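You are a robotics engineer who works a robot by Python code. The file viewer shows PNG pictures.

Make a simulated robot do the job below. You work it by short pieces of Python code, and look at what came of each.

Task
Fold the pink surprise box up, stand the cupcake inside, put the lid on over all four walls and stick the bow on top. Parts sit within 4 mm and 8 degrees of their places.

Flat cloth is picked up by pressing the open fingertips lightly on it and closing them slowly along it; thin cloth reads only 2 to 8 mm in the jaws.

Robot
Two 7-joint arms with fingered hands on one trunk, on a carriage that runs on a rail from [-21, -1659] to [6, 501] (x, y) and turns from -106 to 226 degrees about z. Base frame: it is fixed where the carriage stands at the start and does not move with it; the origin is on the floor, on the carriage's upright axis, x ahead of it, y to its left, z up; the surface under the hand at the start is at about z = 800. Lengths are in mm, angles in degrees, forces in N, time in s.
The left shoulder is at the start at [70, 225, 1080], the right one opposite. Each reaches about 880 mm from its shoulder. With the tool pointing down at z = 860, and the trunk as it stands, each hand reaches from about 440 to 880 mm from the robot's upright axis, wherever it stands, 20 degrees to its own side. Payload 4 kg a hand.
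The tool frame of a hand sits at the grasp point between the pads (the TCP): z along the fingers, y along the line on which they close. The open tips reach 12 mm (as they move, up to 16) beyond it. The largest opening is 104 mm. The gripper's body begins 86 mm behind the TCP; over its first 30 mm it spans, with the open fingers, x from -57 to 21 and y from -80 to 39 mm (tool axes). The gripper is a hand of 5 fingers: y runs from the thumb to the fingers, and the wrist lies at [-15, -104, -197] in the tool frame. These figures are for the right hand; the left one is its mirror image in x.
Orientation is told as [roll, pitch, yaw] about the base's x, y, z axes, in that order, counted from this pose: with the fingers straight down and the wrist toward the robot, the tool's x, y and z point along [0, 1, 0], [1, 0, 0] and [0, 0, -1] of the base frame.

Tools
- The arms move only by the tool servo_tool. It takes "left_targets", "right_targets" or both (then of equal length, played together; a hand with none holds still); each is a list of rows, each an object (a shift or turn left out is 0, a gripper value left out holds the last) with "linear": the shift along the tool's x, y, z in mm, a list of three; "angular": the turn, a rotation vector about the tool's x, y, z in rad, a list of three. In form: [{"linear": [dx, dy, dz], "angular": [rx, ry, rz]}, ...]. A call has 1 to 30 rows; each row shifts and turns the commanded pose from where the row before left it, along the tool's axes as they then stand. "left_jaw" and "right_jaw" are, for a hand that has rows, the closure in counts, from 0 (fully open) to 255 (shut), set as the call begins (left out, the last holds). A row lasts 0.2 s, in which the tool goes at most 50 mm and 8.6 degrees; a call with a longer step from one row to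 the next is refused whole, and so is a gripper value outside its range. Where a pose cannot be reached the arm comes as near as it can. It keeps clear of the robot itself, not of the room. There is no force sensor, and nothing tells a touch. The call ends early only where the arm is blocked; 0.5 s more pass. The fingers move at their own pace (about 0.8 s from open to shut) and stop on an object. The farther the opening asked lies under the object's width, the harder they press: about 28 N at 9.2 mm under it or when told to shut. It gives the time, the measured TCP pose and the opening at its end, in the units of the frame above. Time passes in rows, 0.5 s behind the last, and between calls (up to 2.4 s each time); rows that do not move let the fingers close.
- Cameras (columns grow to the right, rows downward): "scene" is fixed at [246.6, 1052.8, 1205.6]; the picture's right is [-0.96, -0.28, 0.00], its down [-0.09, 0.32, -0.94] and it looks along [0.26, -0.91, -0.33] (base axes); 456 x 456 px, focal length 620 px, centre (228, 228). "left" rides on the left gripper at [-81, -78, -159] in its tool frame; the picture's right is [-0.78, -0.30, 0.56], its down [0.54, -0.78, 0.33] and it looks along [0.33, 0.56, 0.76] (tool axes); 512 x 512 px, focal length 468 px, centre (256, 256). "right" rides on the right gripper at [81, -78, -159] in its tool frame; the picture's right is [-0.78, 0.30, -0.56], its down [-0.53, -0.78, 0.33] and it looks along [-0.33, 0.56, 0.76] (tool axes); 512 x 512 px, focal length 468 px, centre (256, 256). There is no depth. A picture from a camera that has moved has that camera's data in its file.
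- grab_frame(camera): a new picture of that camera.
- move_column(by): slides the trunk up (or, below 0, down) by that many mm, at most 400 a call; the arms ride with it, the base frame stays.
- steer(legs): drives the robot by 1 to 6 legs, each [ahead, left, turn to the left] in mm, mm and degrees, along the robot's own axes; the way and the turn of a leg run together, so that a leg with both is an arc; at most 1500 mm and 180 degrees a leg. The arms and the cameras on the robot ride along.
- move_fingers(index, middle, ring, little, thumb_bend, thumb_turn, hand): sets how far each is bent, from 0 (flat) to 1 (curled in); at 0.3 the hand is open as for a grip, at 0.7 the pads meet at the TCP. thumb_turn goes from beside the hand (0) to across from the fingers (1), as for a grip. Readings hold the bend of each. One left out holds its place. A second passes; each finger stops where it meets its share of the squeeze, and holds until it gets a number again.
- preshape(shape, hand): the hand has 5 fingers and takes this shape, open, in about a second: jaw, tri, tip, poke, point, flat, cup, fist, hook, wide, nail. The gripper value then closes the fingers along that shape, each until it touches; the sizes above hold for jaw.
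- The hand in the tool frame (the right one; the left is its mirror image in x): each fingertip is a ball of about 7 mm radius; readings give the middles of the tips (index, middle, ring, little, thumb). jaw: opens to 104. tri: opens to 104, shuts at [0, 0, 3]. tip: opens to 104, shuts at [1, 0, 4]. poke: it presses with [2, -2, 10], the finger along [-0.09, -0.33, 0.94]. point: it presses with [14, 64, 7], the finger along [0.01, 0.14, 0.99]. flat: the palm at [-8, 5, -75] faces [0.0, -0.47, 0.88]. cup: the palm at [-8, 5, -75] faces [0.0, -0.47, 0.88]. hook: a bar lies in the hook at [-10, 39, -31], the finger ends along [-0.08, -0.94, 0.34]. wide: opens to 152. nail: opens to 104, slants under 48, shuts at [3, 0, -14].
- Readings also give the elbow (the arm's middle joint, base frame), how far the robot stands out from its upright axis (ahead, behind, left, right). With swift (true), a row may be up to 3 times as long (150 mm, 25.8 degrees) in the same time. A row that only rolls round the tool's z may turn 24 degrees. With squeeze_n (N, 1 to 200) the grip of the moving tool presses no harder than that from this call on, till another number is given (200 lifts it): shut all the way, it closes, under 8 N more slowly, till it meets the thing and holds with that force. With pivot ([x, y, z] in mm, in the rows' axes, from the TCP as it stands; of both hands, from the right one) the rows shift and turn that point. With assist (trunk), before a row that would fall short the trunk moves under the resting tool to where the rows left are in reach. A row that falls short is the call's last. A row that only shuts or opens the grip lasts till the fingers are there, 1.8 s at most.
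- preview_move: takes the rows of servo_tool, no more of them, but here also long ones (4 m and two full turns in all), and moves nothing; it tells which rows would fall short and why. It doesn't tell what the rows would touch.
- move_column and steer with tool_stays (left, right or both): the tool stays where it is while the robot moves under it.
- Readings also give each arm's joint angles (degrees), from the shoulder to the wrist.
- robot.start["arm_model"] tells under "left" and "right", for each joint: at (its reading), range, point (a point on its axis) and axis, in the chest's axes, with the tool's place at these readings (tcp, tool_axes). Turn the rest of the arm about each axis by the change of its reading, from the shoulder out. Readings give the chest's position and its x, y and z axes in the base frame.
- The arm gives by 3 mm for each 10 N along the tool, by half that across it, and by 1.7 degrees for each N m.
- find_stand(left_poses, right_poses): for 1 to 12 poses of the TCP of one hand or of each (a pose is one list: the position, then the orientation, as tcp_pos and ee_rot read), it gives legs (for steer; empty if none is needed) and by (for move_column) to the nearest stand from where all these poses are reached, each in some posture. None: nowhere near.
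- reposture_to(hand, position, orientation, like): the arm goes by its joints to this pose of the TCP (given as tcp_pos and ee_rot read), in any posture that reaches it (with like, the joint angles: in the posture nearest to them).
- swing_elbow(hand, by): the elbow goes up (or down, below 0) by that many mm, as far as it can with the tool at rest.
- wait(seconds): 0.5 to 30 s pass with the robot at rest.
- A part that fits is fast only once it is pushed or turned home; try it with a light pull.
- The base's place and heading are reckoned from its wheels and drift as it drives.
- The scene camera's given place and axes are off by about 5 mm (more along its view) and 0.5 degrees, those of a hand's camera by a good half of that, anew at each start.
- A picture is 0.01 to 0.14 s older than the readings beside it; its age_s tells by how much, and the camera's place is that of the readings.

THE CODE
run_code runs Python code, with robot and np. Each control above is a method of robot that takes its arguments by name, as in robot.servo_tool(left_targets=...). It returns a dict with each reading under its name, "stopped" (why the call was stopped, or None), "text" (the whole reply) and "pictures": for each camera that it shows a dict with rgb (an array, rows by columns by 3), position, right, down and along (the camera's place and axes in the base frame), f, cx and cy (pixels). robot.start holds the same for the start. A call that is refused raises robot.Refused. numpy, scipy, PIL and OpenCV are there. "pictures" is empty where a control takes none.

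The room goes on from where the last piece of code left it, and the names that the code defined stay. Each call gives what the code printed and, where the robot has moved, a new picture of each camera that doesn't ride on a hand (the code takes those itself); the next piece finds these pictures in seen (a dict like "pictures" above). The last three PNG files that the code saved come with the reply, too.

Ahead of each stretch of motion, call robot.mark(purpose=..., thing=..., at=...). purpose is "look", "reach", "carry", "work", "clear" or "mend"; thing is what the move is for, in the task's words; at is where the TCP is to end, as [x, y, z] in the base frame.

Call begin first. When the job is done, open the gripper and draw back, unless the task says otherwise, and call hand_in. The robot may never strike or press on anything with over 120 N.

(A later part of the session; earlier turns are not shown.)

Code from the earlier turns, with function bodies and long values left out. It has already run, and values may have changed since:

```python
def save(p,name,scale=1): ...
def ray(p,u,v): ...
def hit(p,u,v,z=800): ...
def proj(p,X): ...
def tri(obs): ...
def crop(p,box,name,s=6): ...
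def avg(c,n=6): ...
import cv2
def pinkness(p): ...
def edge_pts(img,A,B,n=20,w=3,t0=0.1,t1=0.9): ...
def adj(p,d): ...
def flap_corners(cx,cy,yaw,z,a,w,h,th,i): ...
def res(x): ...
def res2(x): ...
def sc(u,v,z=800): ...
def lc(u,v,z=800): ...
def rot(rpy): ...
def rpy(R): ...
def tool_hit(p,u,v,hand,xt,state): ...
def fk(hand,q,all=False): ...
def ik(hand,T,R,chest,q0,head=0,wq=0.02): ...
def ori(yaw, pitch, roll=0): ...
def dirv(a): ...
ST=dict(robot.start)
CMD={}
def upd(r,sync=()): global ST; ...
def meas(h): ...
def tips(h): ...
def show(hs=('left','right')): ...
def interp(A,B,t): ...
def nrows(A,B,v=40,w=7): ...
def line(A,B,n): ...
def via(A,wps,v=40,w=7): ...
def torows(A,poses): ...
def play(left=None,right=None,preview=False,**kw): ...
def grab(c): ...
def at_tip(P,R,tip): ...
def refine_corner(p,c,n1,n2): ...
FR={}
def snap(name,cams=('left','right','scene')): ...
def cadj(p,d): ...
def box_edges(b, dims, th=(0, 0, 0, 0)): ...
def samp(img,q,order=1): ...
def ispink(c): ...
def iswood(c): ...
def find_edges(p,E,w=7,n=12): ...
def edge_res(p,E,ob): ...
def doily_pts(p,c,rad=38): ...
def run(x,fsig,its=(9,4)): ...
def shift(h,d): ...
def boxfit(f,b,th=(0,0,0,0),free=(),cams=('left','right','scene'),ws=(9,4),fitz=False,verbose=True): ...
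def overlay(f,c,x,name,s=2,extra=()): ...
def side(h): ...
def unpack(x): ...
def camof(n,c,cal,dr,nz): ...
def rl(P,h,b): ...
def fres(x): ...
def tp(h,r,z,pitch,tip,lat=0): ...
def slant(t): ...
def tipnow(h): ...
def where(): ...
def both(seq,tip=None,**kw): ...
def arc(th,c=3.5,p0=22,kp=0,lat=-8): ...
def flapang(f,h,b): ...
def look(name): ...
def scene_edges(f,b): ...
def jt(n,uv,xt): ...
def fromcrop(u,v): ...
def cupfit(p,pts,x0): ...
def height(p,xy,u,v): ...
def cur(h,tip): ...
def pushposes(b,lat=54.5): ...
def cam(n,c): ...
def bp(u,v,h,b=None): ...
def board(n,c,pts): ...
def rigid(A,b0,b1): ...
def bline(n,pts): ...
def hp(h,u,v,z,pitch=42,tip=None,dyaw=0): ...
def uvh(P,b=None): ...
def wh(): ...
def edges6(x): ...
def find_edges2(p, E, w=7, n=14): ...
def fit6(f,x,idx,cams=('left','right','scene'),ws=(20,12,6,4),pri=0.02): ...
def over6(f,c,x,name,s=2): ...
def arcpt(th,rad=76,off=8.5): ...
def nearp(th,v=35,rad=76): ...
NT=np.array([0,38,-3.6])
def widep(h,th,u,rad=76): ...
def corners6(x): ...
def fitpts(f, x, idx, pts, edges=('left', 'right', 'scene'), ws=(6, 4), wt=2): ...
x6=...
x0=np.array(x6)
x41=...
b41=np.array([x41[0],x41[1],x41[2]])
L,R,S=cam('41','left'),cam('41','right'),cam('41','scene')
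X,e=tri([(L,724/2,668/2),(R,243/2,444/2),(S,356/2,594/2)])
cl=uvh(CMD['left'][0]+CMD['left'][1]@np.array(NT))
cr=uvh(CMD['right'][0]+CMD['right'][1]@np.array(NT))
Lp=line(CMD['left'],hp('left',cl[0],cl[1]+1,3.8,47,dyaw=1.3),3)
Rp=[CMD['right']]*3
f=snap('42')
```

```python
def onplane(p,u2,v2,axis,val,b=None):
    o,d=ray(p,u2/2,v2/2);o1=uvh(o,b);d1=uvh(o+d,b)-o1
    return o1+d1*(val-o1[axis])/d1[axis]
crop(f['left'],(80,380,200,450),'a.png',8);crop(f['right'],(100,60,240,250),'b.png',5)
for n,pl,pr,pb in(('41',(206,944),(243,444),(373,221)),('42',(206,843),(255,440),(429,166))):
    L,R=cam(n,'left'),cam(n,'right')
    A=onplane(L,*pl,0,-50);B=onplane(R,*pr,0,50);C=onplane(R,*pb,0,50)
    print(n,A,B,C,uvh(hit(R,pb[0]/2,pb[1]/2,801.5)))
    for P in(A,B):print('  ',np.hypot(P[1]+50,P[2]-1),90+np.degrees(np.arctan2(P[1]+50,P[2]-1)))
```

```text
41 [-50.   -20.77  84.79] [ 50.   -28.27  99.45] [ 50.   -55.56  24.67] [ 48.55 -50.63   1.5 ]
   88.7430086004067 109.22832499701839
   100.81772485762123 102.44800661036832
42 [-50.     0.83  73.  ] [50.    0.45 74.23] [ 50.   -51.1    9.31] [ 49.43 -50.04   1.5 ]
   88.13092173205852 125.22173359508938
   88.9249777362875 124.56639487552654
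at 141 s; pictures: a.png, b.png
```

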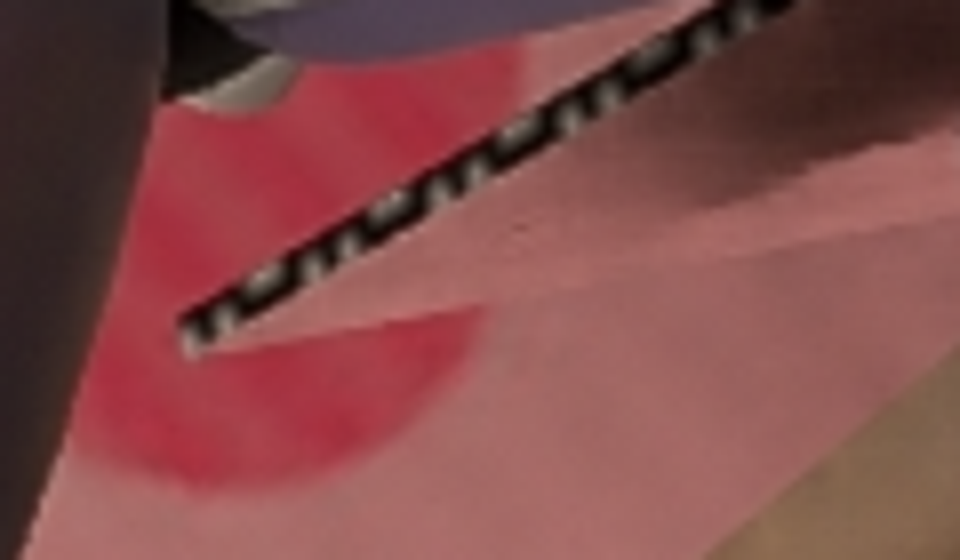

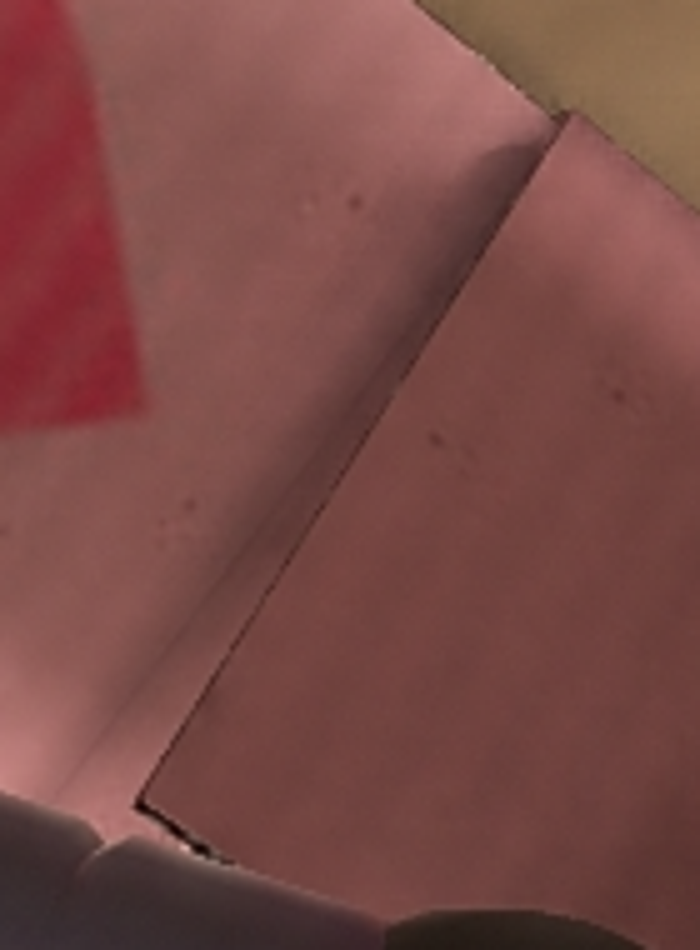

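```python
Rp=[]
for th in (118,108,98,90,83):
    r,z=arcpt(th,73,8.9);Rp.append(hp('right',-10,-r,z,58,dyaw=1.3))
robot.mark(purpose='clear',thing='right wall of the box',at=[float(v) for v in Rp[-1][0]])
r=play(right=Rp)
wh();f=snap('43')
over6(f,'left',np.r_[x41[:9],89],'a.png');over6(f,'right',np.r_[x41[:9],89],'b.png');over6(f,'scene',np.r_[x41[:9],89],'c.png')
```

```text
left index [-0.58 10.43 10.58] thumb [103.31   2.54 101.28] err [-0.7  2.5  2.6] tool [ 0.1 34.3 -5.4]
right index [-10.65 -67.65  74.89] thumb [ 91.98 -72.54 169.94] err [-0.3 -0.   1.6] tool [-0.4 37.6 -3.8]
at 143 s; pictures: scene, a.png, b.png, c.png
```

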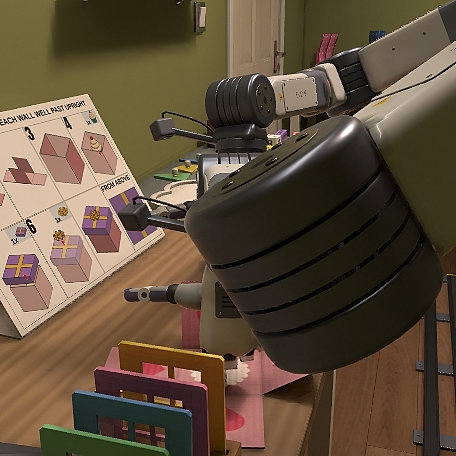

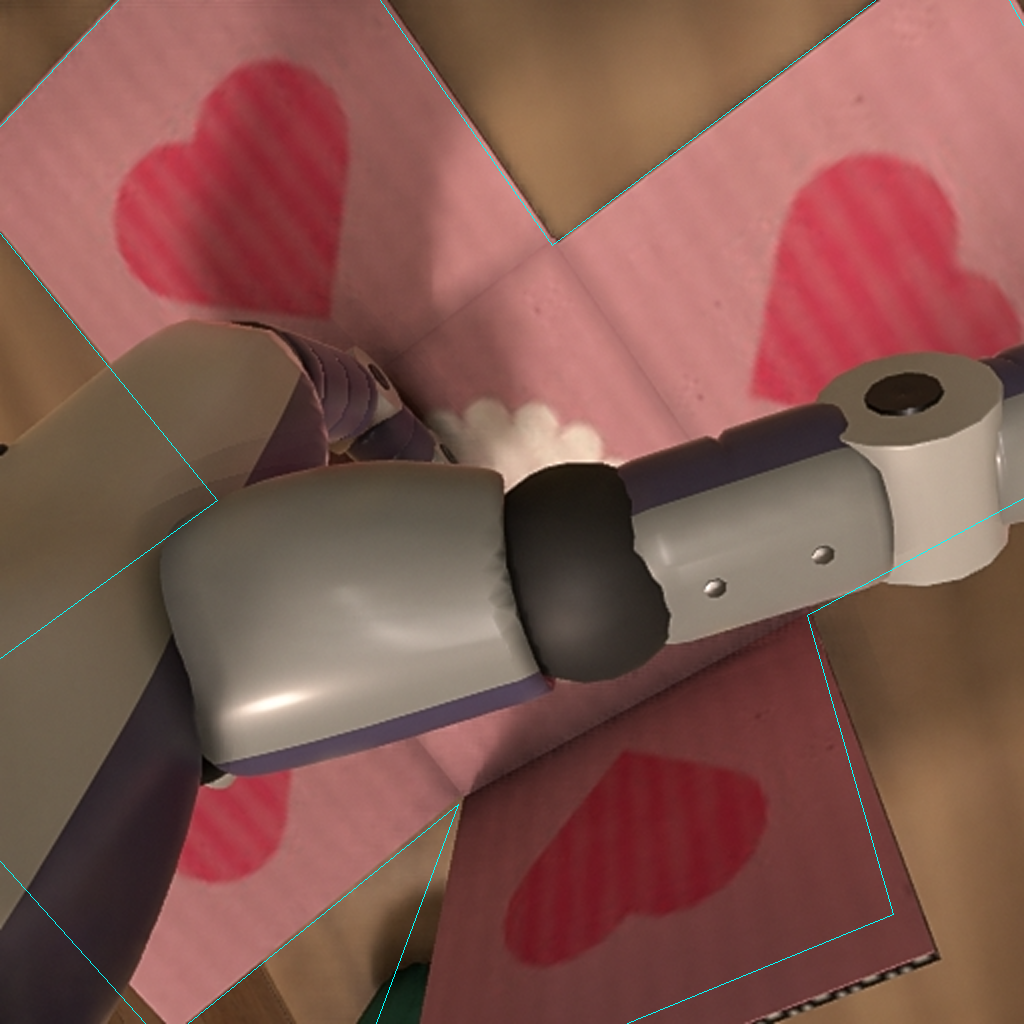

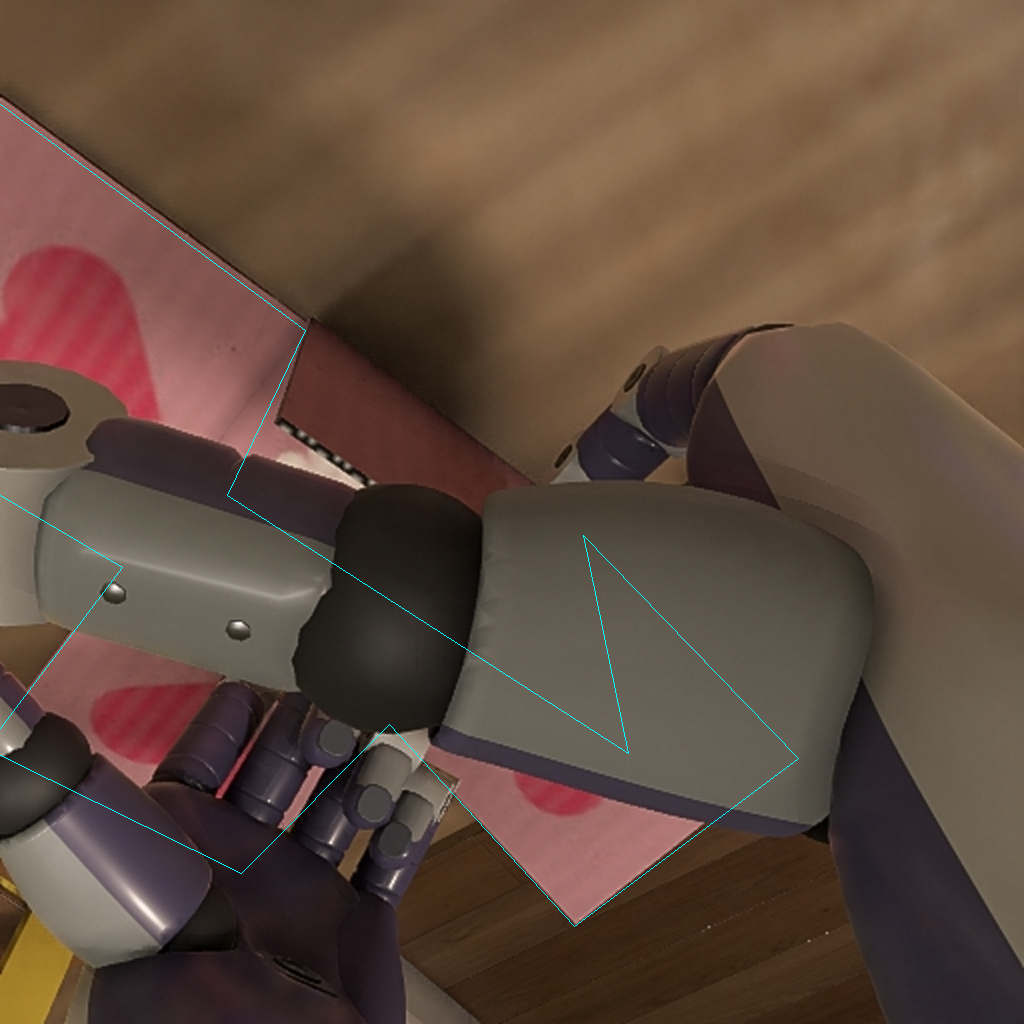

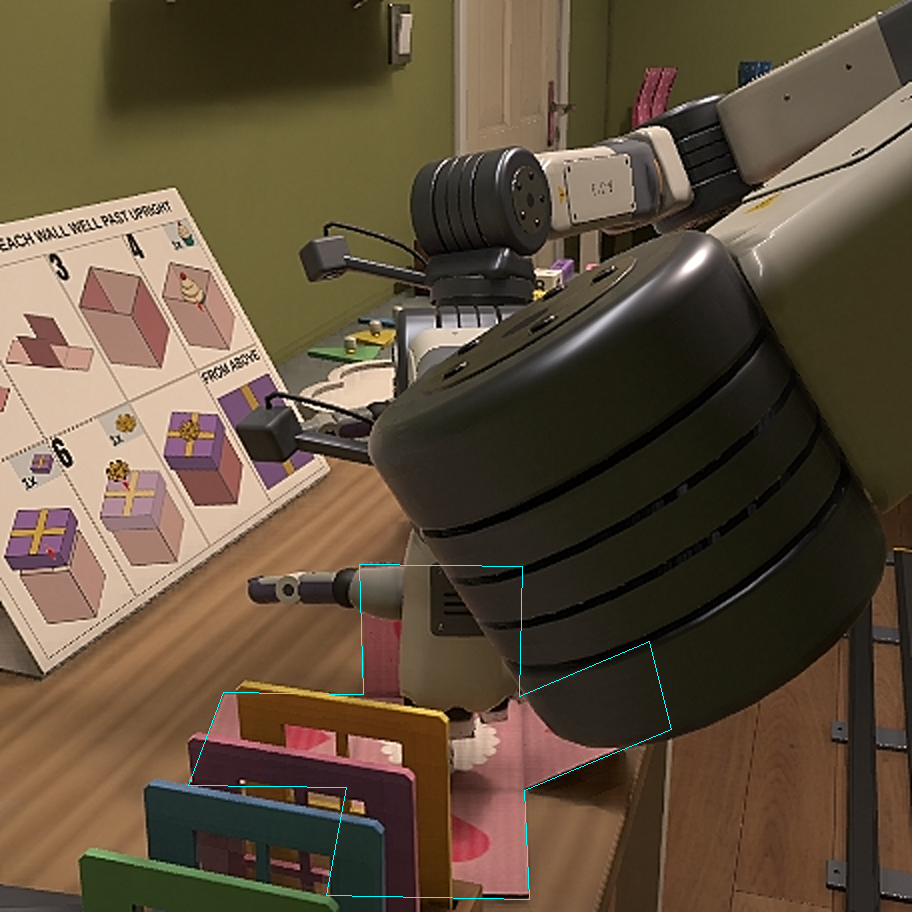

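```python
L,R=cam('43','left'),cam('43','right')
X,e=tri([(L,938/2,958/2),(R,277/2,421/2)]);P=uvh(X);print(P,e,np.hypot(P[1]+50,P[2]-1),90+np.degrees(np.arctan2(P[1]+50,P[2]-1)))
X,e=tri([(L,812/2,612/2),(R,312/2,319/2)]);print(uvh(X),e)
print(onplane(L,463,797,0,-49),onplane(L,463,797,1,-49))
crop(f['left'],(200,280,500,512),'a.png',4);crop(f['right'],(120,130,340,270),'b.png',5)
crop(FR['42']['left'],(200,280,500,512),'c.png',4)
print(ST['right_fingertips'],ST['right_bend'],ST['left_bend']);print(uvh(tips('right')[1]),uvh(tips('right')[2]))
```

```text
[ 50.21 -62.03  89.19] [array([ 1.1, -0.5]), array([0.7, 0.6])] 89.00304532441989 82.23448881827743
[ 50.29 -50.62  -0.75] [array([-0.6,  0.3]), array([-0.4, -0.4])]
[-49.   -48.52   1.62] [-49.65 -49.     0.61]
[[-0.4, 37.6, -3.8], [-8.5, -4.2, -46.9], [-25.7, -6.9, -55.7], [-35.9, -7.2, -61.1], [102.0, -39.3, -60.3]] [0.5, 0.93, 0.95, 0.96, 0.34, 0.16] [0.52, 0.93, 0.95, 0.96, 0.33, 0.15]
[-18.35 -82.34 133.16] [-35.4  -88.79 140.12]
at 143 s; pictures: a.png, b.png, c.png
```

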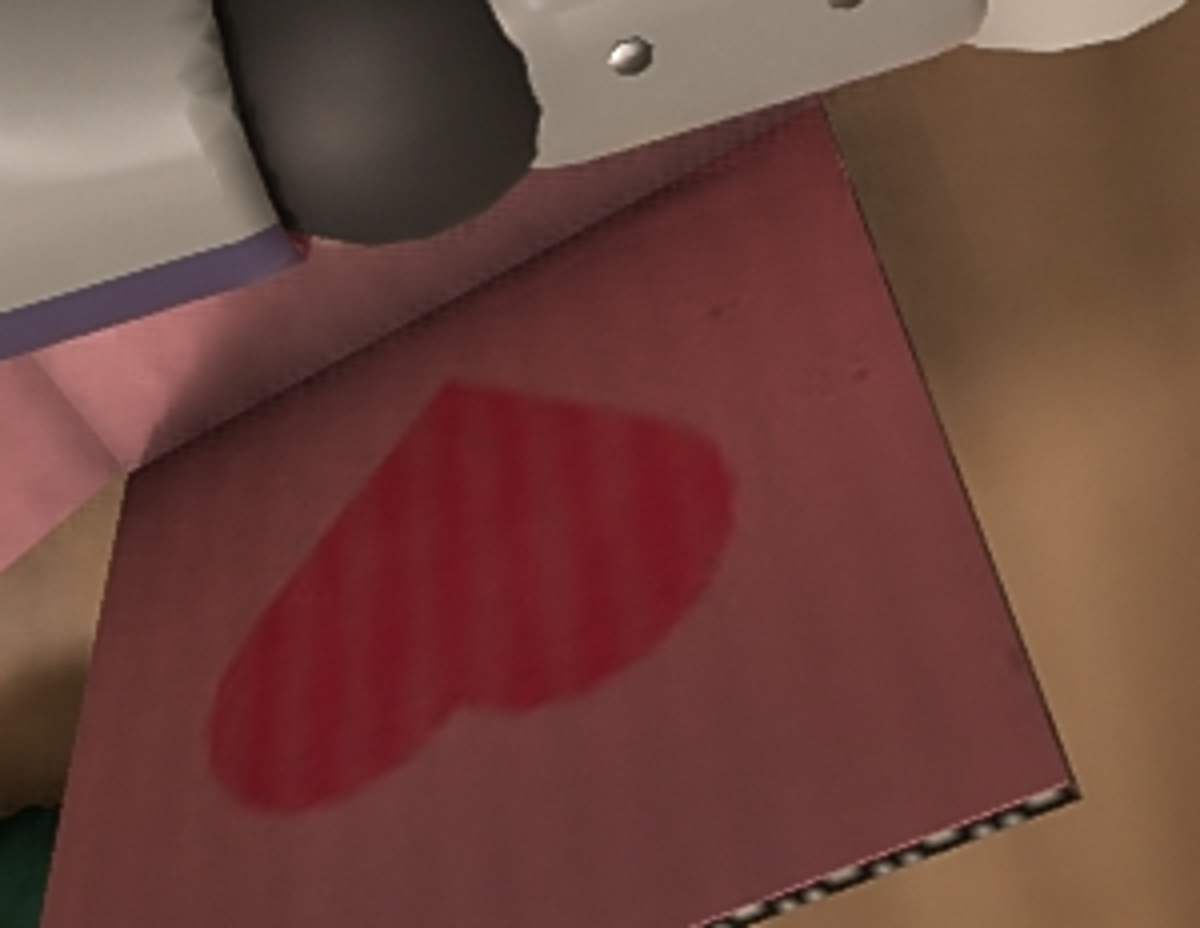

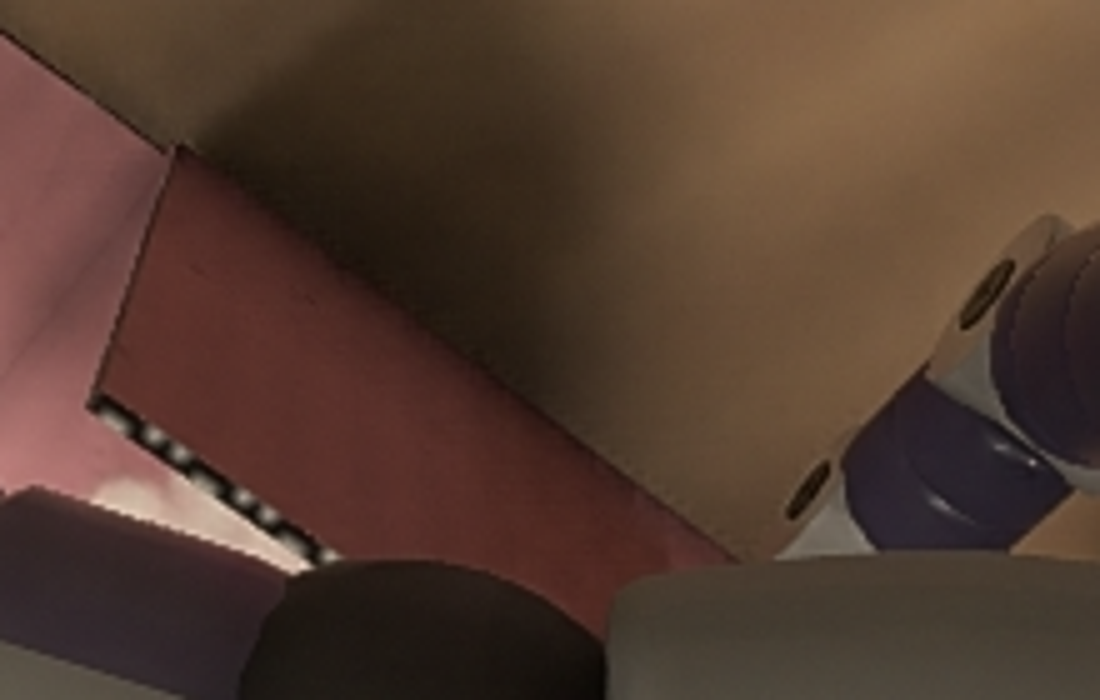

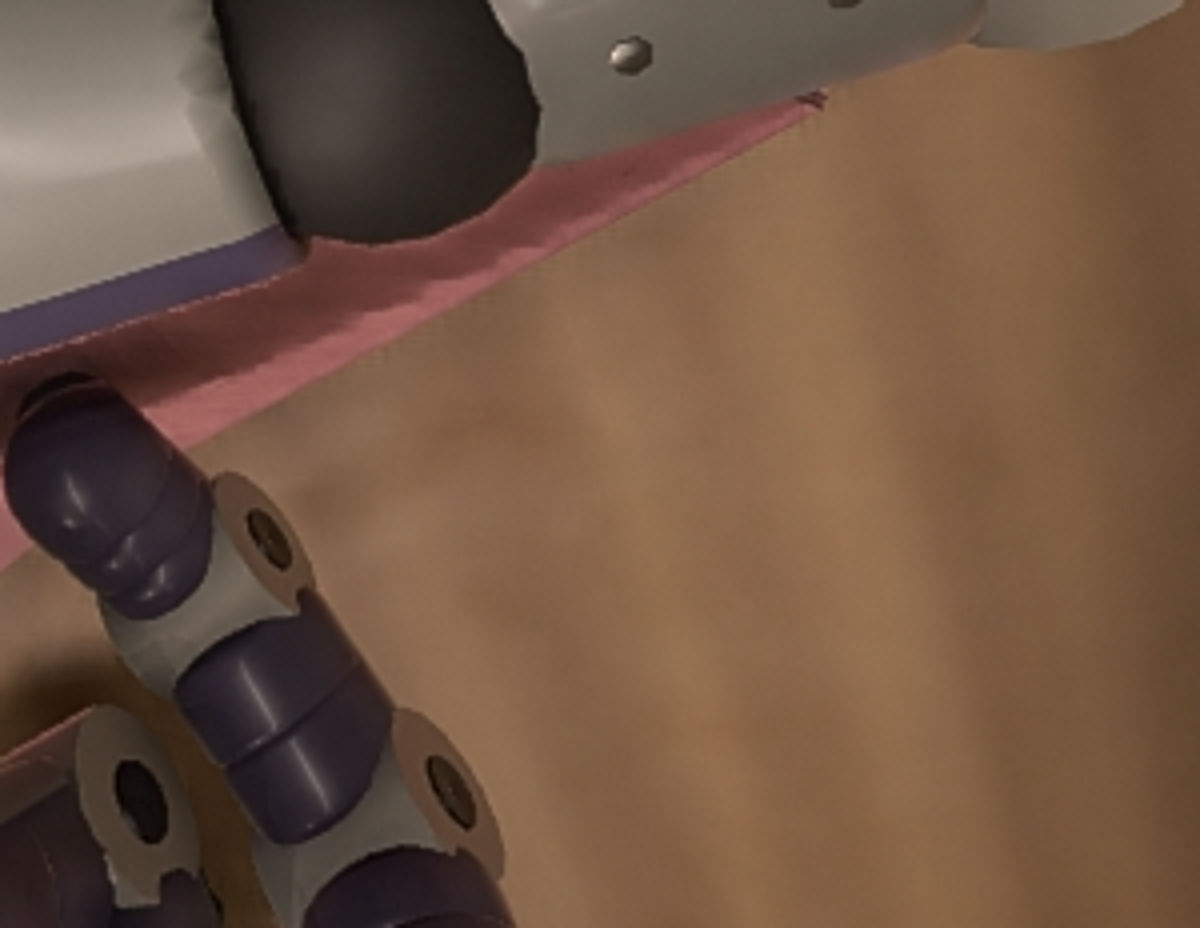

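```python
b40=np.array([440.72,417.67,16.15])
for n in('39','40'):
    st=FR[n]['st'];P=uvh(np.array(st['right_tcp_pos'])+rot(st['right_ee_rot'])@np.array(st['right_fingertips'][0]),b40)
    rr=np.hypot(P[1]+50,P[2]-1);print(n,P,rr,np.degrees(np.arctan2(P[2]-1,-P[1]-50))+np.degrees(np.arcsin(8.6/rr)))
over6(FR['40'],'left',x6,'a.png');over6(FR['40'],'right',x6,'b.png');over6(FR['39'],'left',np.r_[x6[:9],97],'c.png')
```

```text
39 [-12.6  -42.11  78.59] 77.99048930787671 102.14029371029757
40 [-14.57 -91.61  71.01] 81.44046797081268 65.33827877349862
at 143 s; pictures: a.png, b.png, c.png
```

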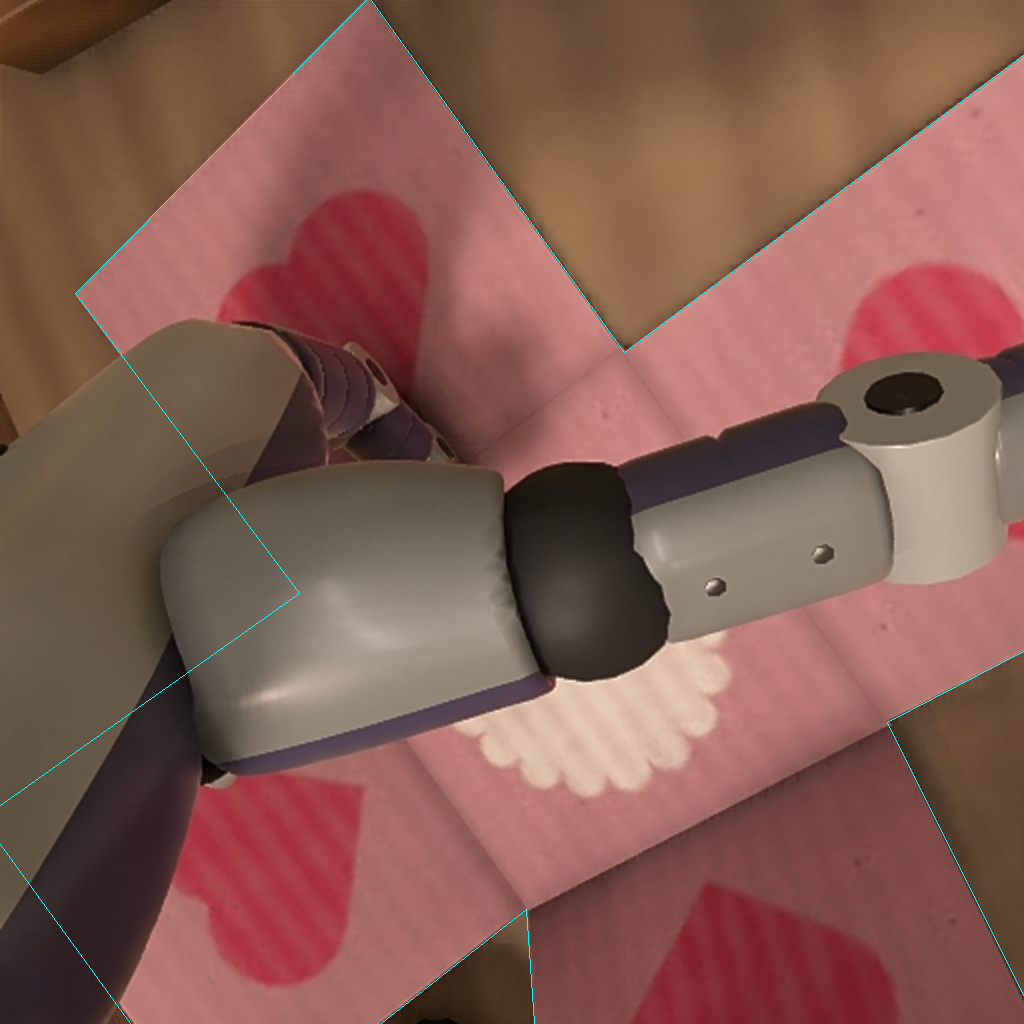

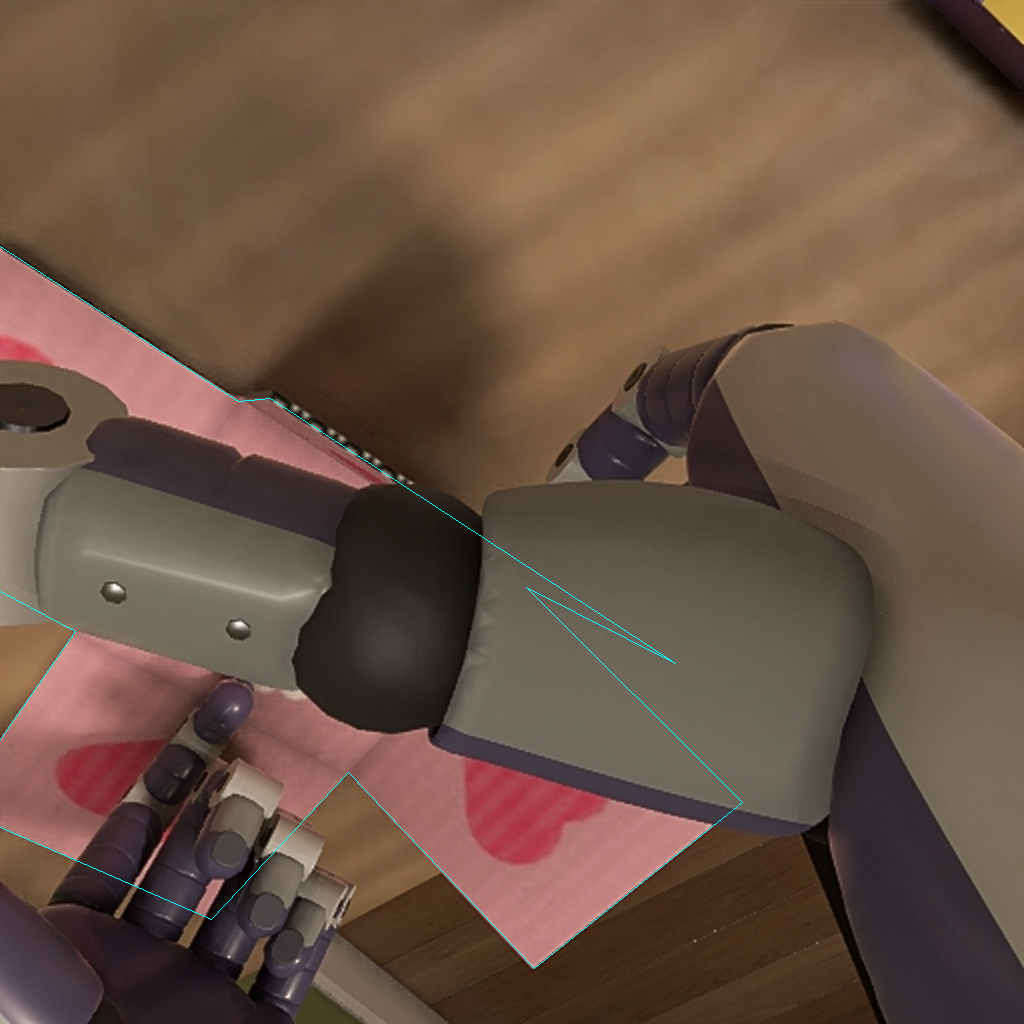

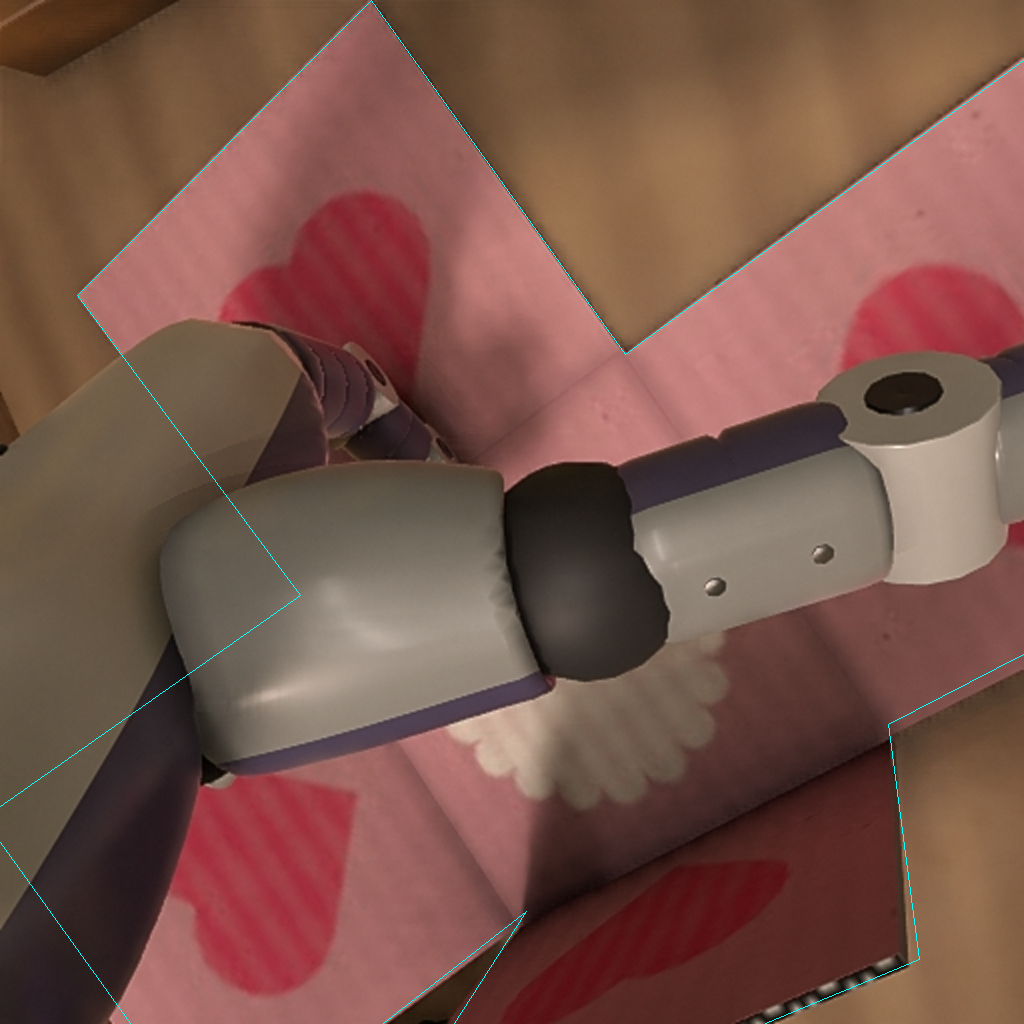

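```python
Rp=[]
for th in (73,63):
    r,z=arcpt(th,73,8.9);Rp.append(hp('right',-10,-r,z,58,dyaw=1.3))
robot.mark(purpose='clear',thing='right wall of the box',at=[float(v) for v in Rp[-1][0]])
r=play(right=Rp)
wh();f=snap('44')
over6(f,'left',np.r_[x41[:9],80],'a.png');over6(f,'right',np.r_[x41[:9],80],'b.png')
```

```text
left index [-0.58 10.43 10.58] thumb [103.31   2.54 101.28] err [-0.7  2.5  2.6] tool [ 0.1 34.3 -5.4]
right index [-11.44 -91.38  64.45] thumb [ 91.02 -96.56 159.67] err [-1.1 -0.4  1.6] tool [-0.4 37.6 -3.8]
at 144 s; pictures: scene, a.png, b.png
```

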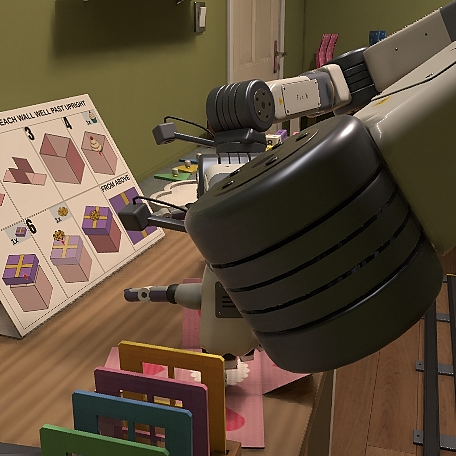

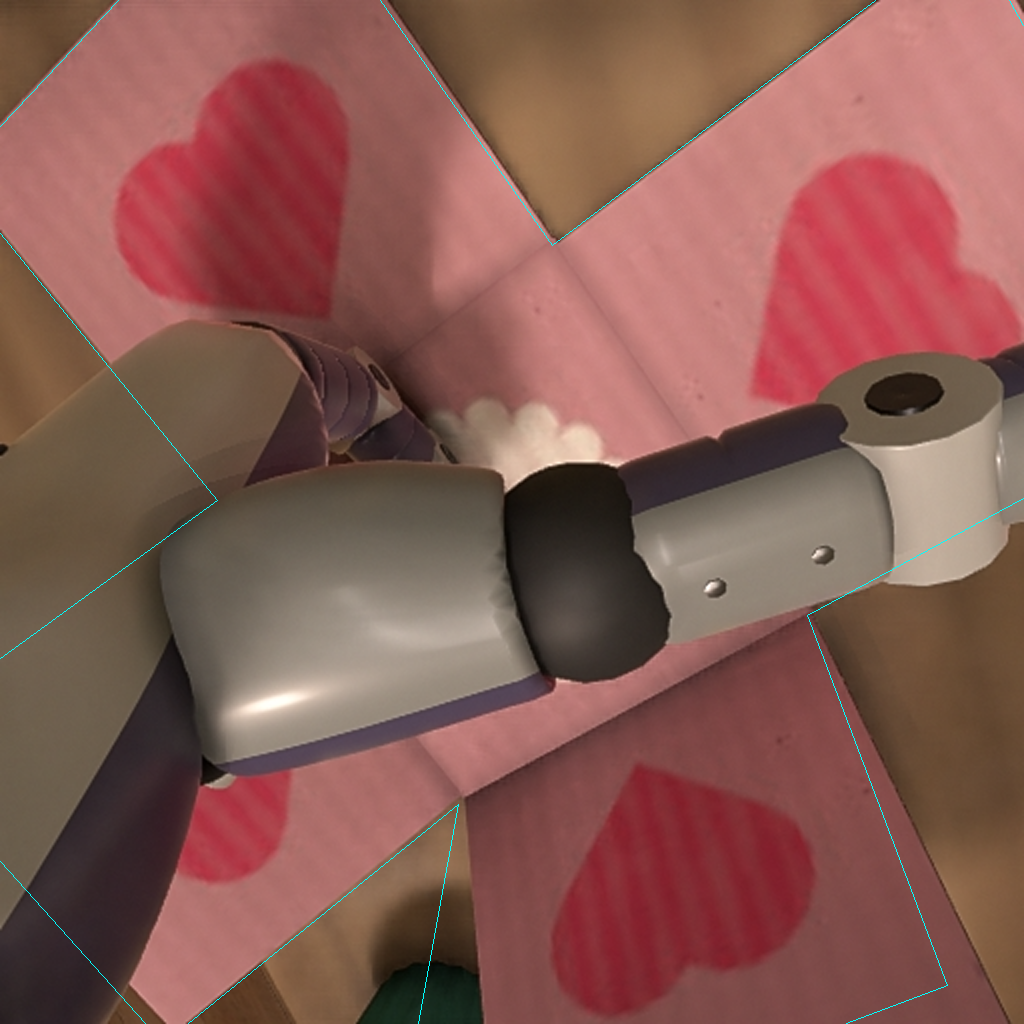

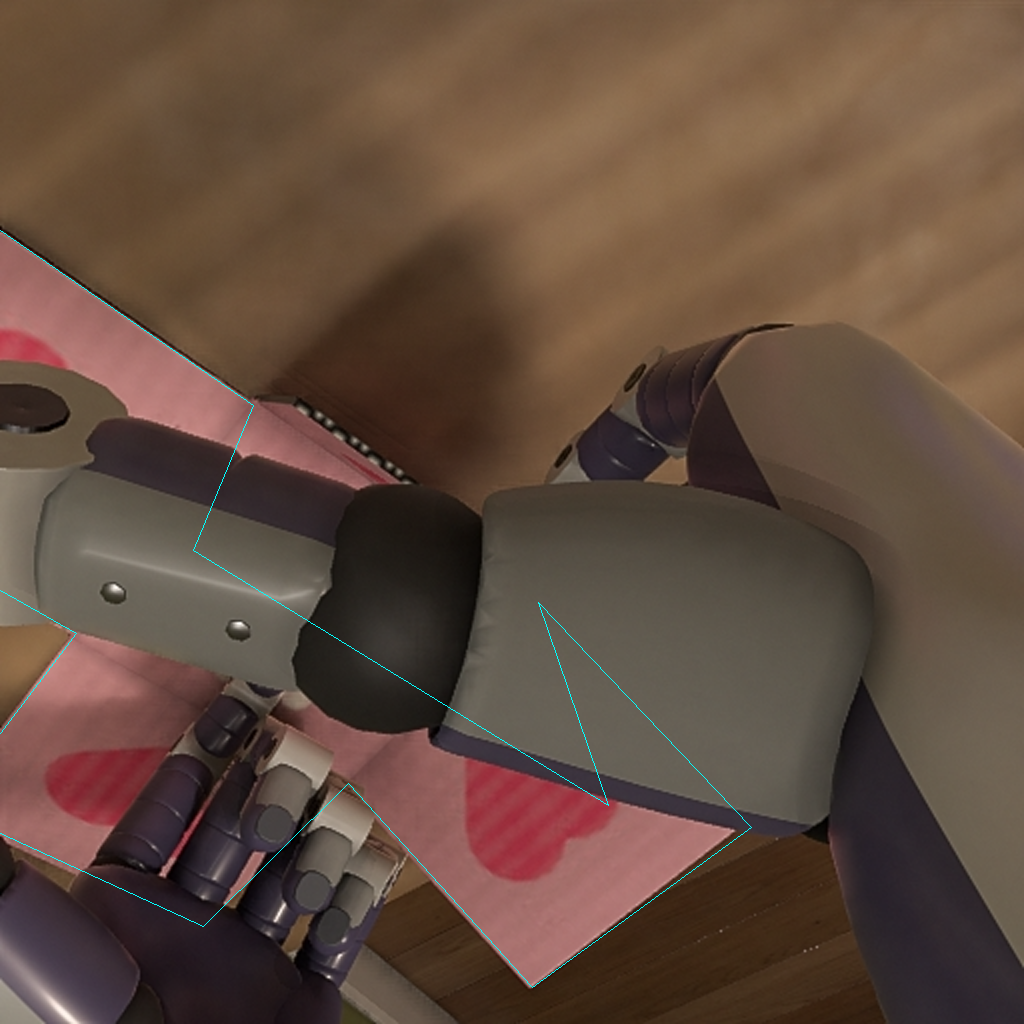

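```python
for n,f_ in FR.items():
    st=f_.get('st')
    if st:
        P=[np.round(np.array(st[h+'_tcp_pos'])+rot(st[h+'_ee_rot'])@np.array(st[h+'_fingertips'][0]),0) for h in('left','right')]
        print(n,st['time_s'],P[0],st['left_ee_rot'],P[1],st['right_ee_rot'],[c for c in f_ if c!='st'])
crop(robot.start['pictures']['scene'],(0,80,190,350),'a.png',5)
```

```text
0 0.0 [ 414.  506. 1022.] [0.0, -0.1, -0.1] [ 682.   32. 1027.] [0.1, 0.1, -0.1] ['left', 'right', 'scene']
3 33.2 [605. 546. 931.] [0.1, 34.9, 75.2] [528. 263. 911.] [0.1, 35.1, -104.8] ['left', 'right', 'scene']
4 35.0 [591. 508. 832.] [0.3, 35.0, 75.3] [531. 268. 833.] [0.0, 34.9, -104.5] ['left', 'right', 'scene']
5 36.5 [589. 505. 810.] [-0.1, 34.5, 75.2] [529. 267. 809.] [0.3, 34.5, -104.3] ['left', 'right', 'scene']
6 41.0 [552. 519. 809.] [0.0, 34.6, 75.1] [492. 279. 811.] [0.0, 35.0, -104.4] ['left', 'right', 'scene']
7 43.2 [596. 537. 837.] [0.0, 30.3, 75.1] [518. 234. 837.] [0.0, 30.2, -104.5] ['left', 'right', 'scene']
8 47.1 [586. 533. 816.] [0.1, 22.4, 75.1] [510. 241. 817.] [-0.1, 22.3, -104.5] ['left', 'right', 'scene']
9 49.5 [582. 527. 808.] [-0.1, 21.8, 75.3] [511. 249. 806.] [0.0, 22.2, -104.5] ['left', 'right', 'scene']
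10 51.6 [581. 519. 830.] [-0.1, 22.3, 75.2] [513. 256. 831.] [0.0, 22.1, -104.5] ['left', 'right', 'scene']
11 53.3 [598. 532. 810.] [0.0, 22.3, 74.6] [520. 248. 809.] [0.1, 22.1, -105.1] ['left', 'right', 'scene']
12 57.9 [595. 528. 809.] [-0.2, 21.9, 74.7] [523. 252. 808.] [0.1, 22.1, -105.0] ['left', 'right', 'scene']
13 61.3 [597. 527. 809.] [0.0, 22.0, 74.7] [522. 250. 809.] [0.1, 21.9, -105.0] ['left', 'right', 'scene']
14 65.0 [598. 525. 811.] [-0.1, 22.3, 74.7] [525. 254. 815.] [0.0, 22.1, -105.2] ['left', 'right', 'scene']
15 66.3 [599. 532. 808.] [-0.2, 22.3, 74.2] [520. 253. 810.] [-0.1, 22.1, -105.4] ['left', 'right', 'scene']
16 71.6 [597. 528. 809.] [0.1, 38.6, 74.2] [521. 255. 808.] [-0.1, 38.8, -105.7] ['left', 'right', 'scene']
17 76.0 [595. 524. 810.] [-0.1, 38.6, 74.1] [522. 259. 809.] [-0.3, 39.0, -105.8] ['left', 'right', 'scene']
18 77.4 [595. 524. 811.] [-0.3, 38.6, 74.0] [520. 260. 809.] [0.0, 38.8, -106.4] ['left', 'right', 'scene']
19 81.6 [598. 525. 809.] [-0.3, 38.5, 74.0] [522. 267. 827.] [-0.2, 39.1, -106.5] ['left', 'right', 'scene']
20 83.9 [652. 485. 807.] [-0.1, 26.3, 70.9] [578. 262. 807.] [0.2, 26.0, -109.0] ['left', 'right', 'scene']
21 86.0 [611. 501. 806.] [-0.4, 26.0, 70.7] [535. 278. 808.] [0.2, 25.8, -108.7] ['left', 'right', 'scene']
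22 93.6 [638. 435. 826.] [-0.2, -4.1, -10.4] [530. 267. 808.] [0.0, 30.1, -109.2] ['left', 'right', 'scene']
23 98.4 [656. 431. 813.] [-0.5, -4.2, -10.3] [530. 266. 808.] [0.1, 30.1, -109.1] ['left', 'right', 'scene']
24 100.9 [682. 429. 812.] [-0.4, -3.9, -10.2] [530. 266. 809.] [0.0, 29.8, -109.1] ['left', 'right', 'scene']
25 103.9 [563. 518. 813.] [-0.4, -3.9, 20.8] [515. 300. 808.] [-0.1, 29.6, -78.3] ['left', 'right', 'scene']
26 106.4 [354. 493. 853.] [-0.1, 20.1, 73.5] [604. 178. 835.] [-0.3, 26.0, -55.3] ['left', 'right', 'scene']
27 108.3 [355. 493. 853.] [-0.1, 19.8, 73.3] [659. 171. 836.] [-0.2, 26.0, -55.4] ['left', 'right', 'scene']
28 109.3 [355. 493. 853.] [0.0, 19.9, 73.4] [682. 170. 836.] [-0.2, 26.0, -55.4] ['right']
29 113.0 [287. 457. 828.] [-0.3, 42.3, 103.3] [471. 388. 847.] [-0.1, 41.8, -76.5] ['left', 'right', 'scene']
30 114.5 [297. 419. 787.] [-0.3, 42.2, 103.3] [472. 387. 847.] [-0.3, 42.0, -76.9] ['left']
31 115.7 [300. 421. 832.] [-0.3, 42.3, 103.3] [472. 387. 847.] [-0.2, 41.8, -77.0] ['left', 'right', 'scene']
32 118.4 [334. 427. 865.] [-0.3, 42.3, 103.3] [465. 396. 811.] [0.0, 41.7, -76.9] ['left', 'right', 'scene']
33 119.8 [306. 422. 831.] [-0.3, 42.3, 103.3] [467. 395. 809.] [0.0, 41.8, -76.8] ['left', 'right', 'scene']
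34 120.9 [299. 421. 808.] [-0.2, 42.3, 103.3] [467. 395. 809.] [-0.1, 41.8, -76.8] ['left', 'right', 'scene']
35 125.6 [298. 414. 808.] [-0.5, 65.1, 103.0] [468. 268. 834.] [0.1, 40.1, -76.4] ['left', 'right', 'scene']
36 127.1 [303. 416. 857.] [-0.5, 65.1, 103.0] [468. 267. 810.] [-0.4, 39.1, -76.6] ['left', 'right', 'scene']
37 128.7 [308. 418. 863.] [-0.5, 65.1, 102.9] [461. 292. 808.] [-0.4, 39.1, -76.7] ['left', 'right', 'scene']
38 131.8 [432. 459. 829.] [0.4, 39.0, 105.7] [461. 292. 808.] [-0.4, 39.1, -76.6] ['left', 'right', 'scene']
39 135.0 [430. 455. 809.] [0.2, 38.8, 105.6] [440. 374. 879.] [-0.4, 57.7, -74.6] ['left', 'right', 'scene']
40 136.5 [430. 455. 809.] [0.3, 39.0, 105.5] [452. 326. 871.] [-0.4, 57.9, -74.6] ['left', 'right', 'scene']
41 139.1 [431. 447. 809.] [0.0, 39.0, 106.1] [431. 399. 872.] [-0.6, 57.7, -74.5] ['left', 'right', 'scene']
42 141.2 [432. 447. 809.] [-0.2, 46.4, 106.0] [429. 421. 868.] [-0.5, 57.8, -74.5] ['left', 'right', 'scene']
43 143.4 [432. 447. 811.] [-0.1, 46.4, 106.0] [442. 369. 875.] [-0.1, 58.1, -73.9] ['left', 'right', 'scene']
44 144.2 [432. 447. 811.] [-0.1, 46.4, 106.0] [447. 346. 864.] [0.1, 58.2, -73.8] ['left', 'right', 'scene']
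at 144 s; pictures: a.png
```

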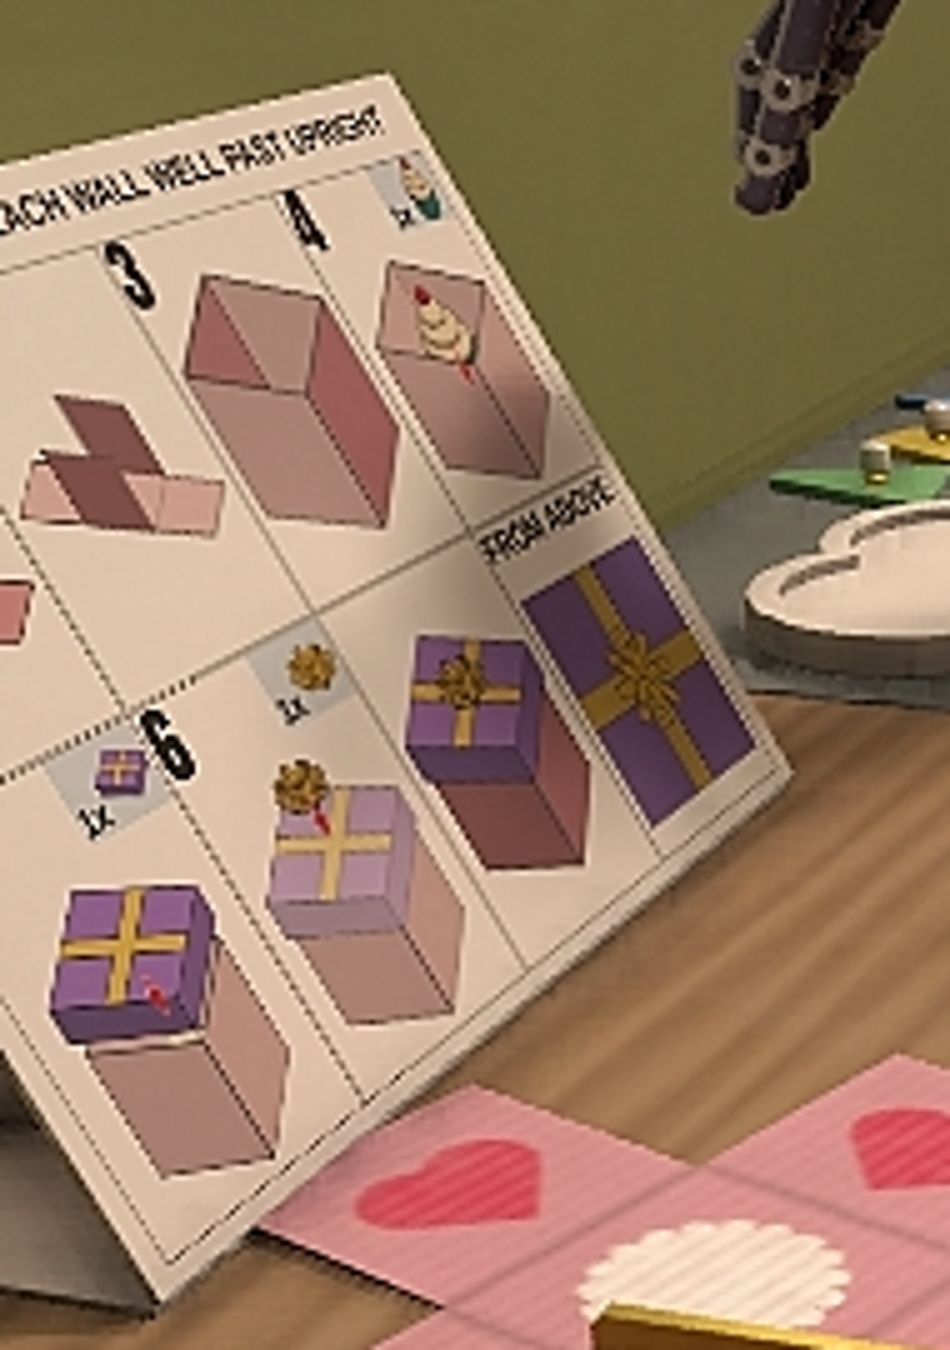

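```python
L,R=cam('44','left'),cam('44','right')
def ang(P,s=-1): return 90+np.degrees(np.arctan2(-(s*P[1]-50),P[2]-1))
for P in (onplane(L,484,1023,0,-50),onplane(L,1011,1023,0,50),onplane(R,300,402,0,50)): print(P,ang(P),np.hypot(P[1]+50,P[2]-1))
o,d=ray(R,300/2,402/2)
ts=np.linspace(50,300,2501);Ps=np.array([uvh(o+d*t) for t in ts]);i=np.argmin(abs(np.hypot(Ps[:,1]+50,Ps[:,2]-1)-88.6));print(Ps[i],ang(Ps[i]))
g=lambda n:cv2.cvtColor(np.asarray(FR[n]['left']['rgb']).astype(np.uint8),cv2.COLOR_RGB2GRAY).astype(np.float32)
for nm,(x0_,y0_,x1_,y1_) in dict(lheart=(40,20,190,160),fheart=(365,60,505,170),corner=(245,85,310,135),nheart=(95,395,155,450),doily=(215,195,310,228)).items():
    out=[]
    for n in('43','44'):
        W=np.eye(2,3,dtype=np.float32)
        try:
            cc,W=cv2.findTransformECC(g('42')[y0_:y1_,x0_:x1_],g(n)[y0_:y1_,x0_:x1_],W,cv2.MOTION_TRANSLATION,(3,100,1e-6),None,3);out.append(np.round(W[:,2],2))
        except Exception as e: out.append(None)
    print(nm,out)
crop(FR['43']['left'],(280,440,480,512),'a.png',6);crop(FR['44']['right'],(110,170,350,270),'b.png',5);crop(FR['42']['left'],(180,350,300,470),'c.png',8)
```

```text
[-50.   -74.34  49.3 ] 63.25991154599369 54.08699226275256
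[ 50.   -90.67  76.47] 61.680482640803504 85.73427725627043
[ 50.   -90.78  81.37] 63.09507428185777 90.12251102477788
[ 49.83 -90.16  79.93] 63.03426194326646
lheart [array([0.09, 0.06], dtype=float32), array([ 0.13, -0.01], dtype=float32)]
fheart [array([ 1.52, -0.04], dtype=float32), array([0.82, 0.02], dtype=float32)]
corner [array([0.06, 0.09], dtype=float32), array([0.09, 0.02], dtype=float32)]
nheart [array([-0.42,  0.36], dtype=float32), array([-0.9 ,  0.43], dtype=float32)]
doily [array([2.54, 1.82], dtype=float32), array([2.79, 1.9 ], dtype=float32)]
at 144 s; pictures: a.png, b.png, c.png
```

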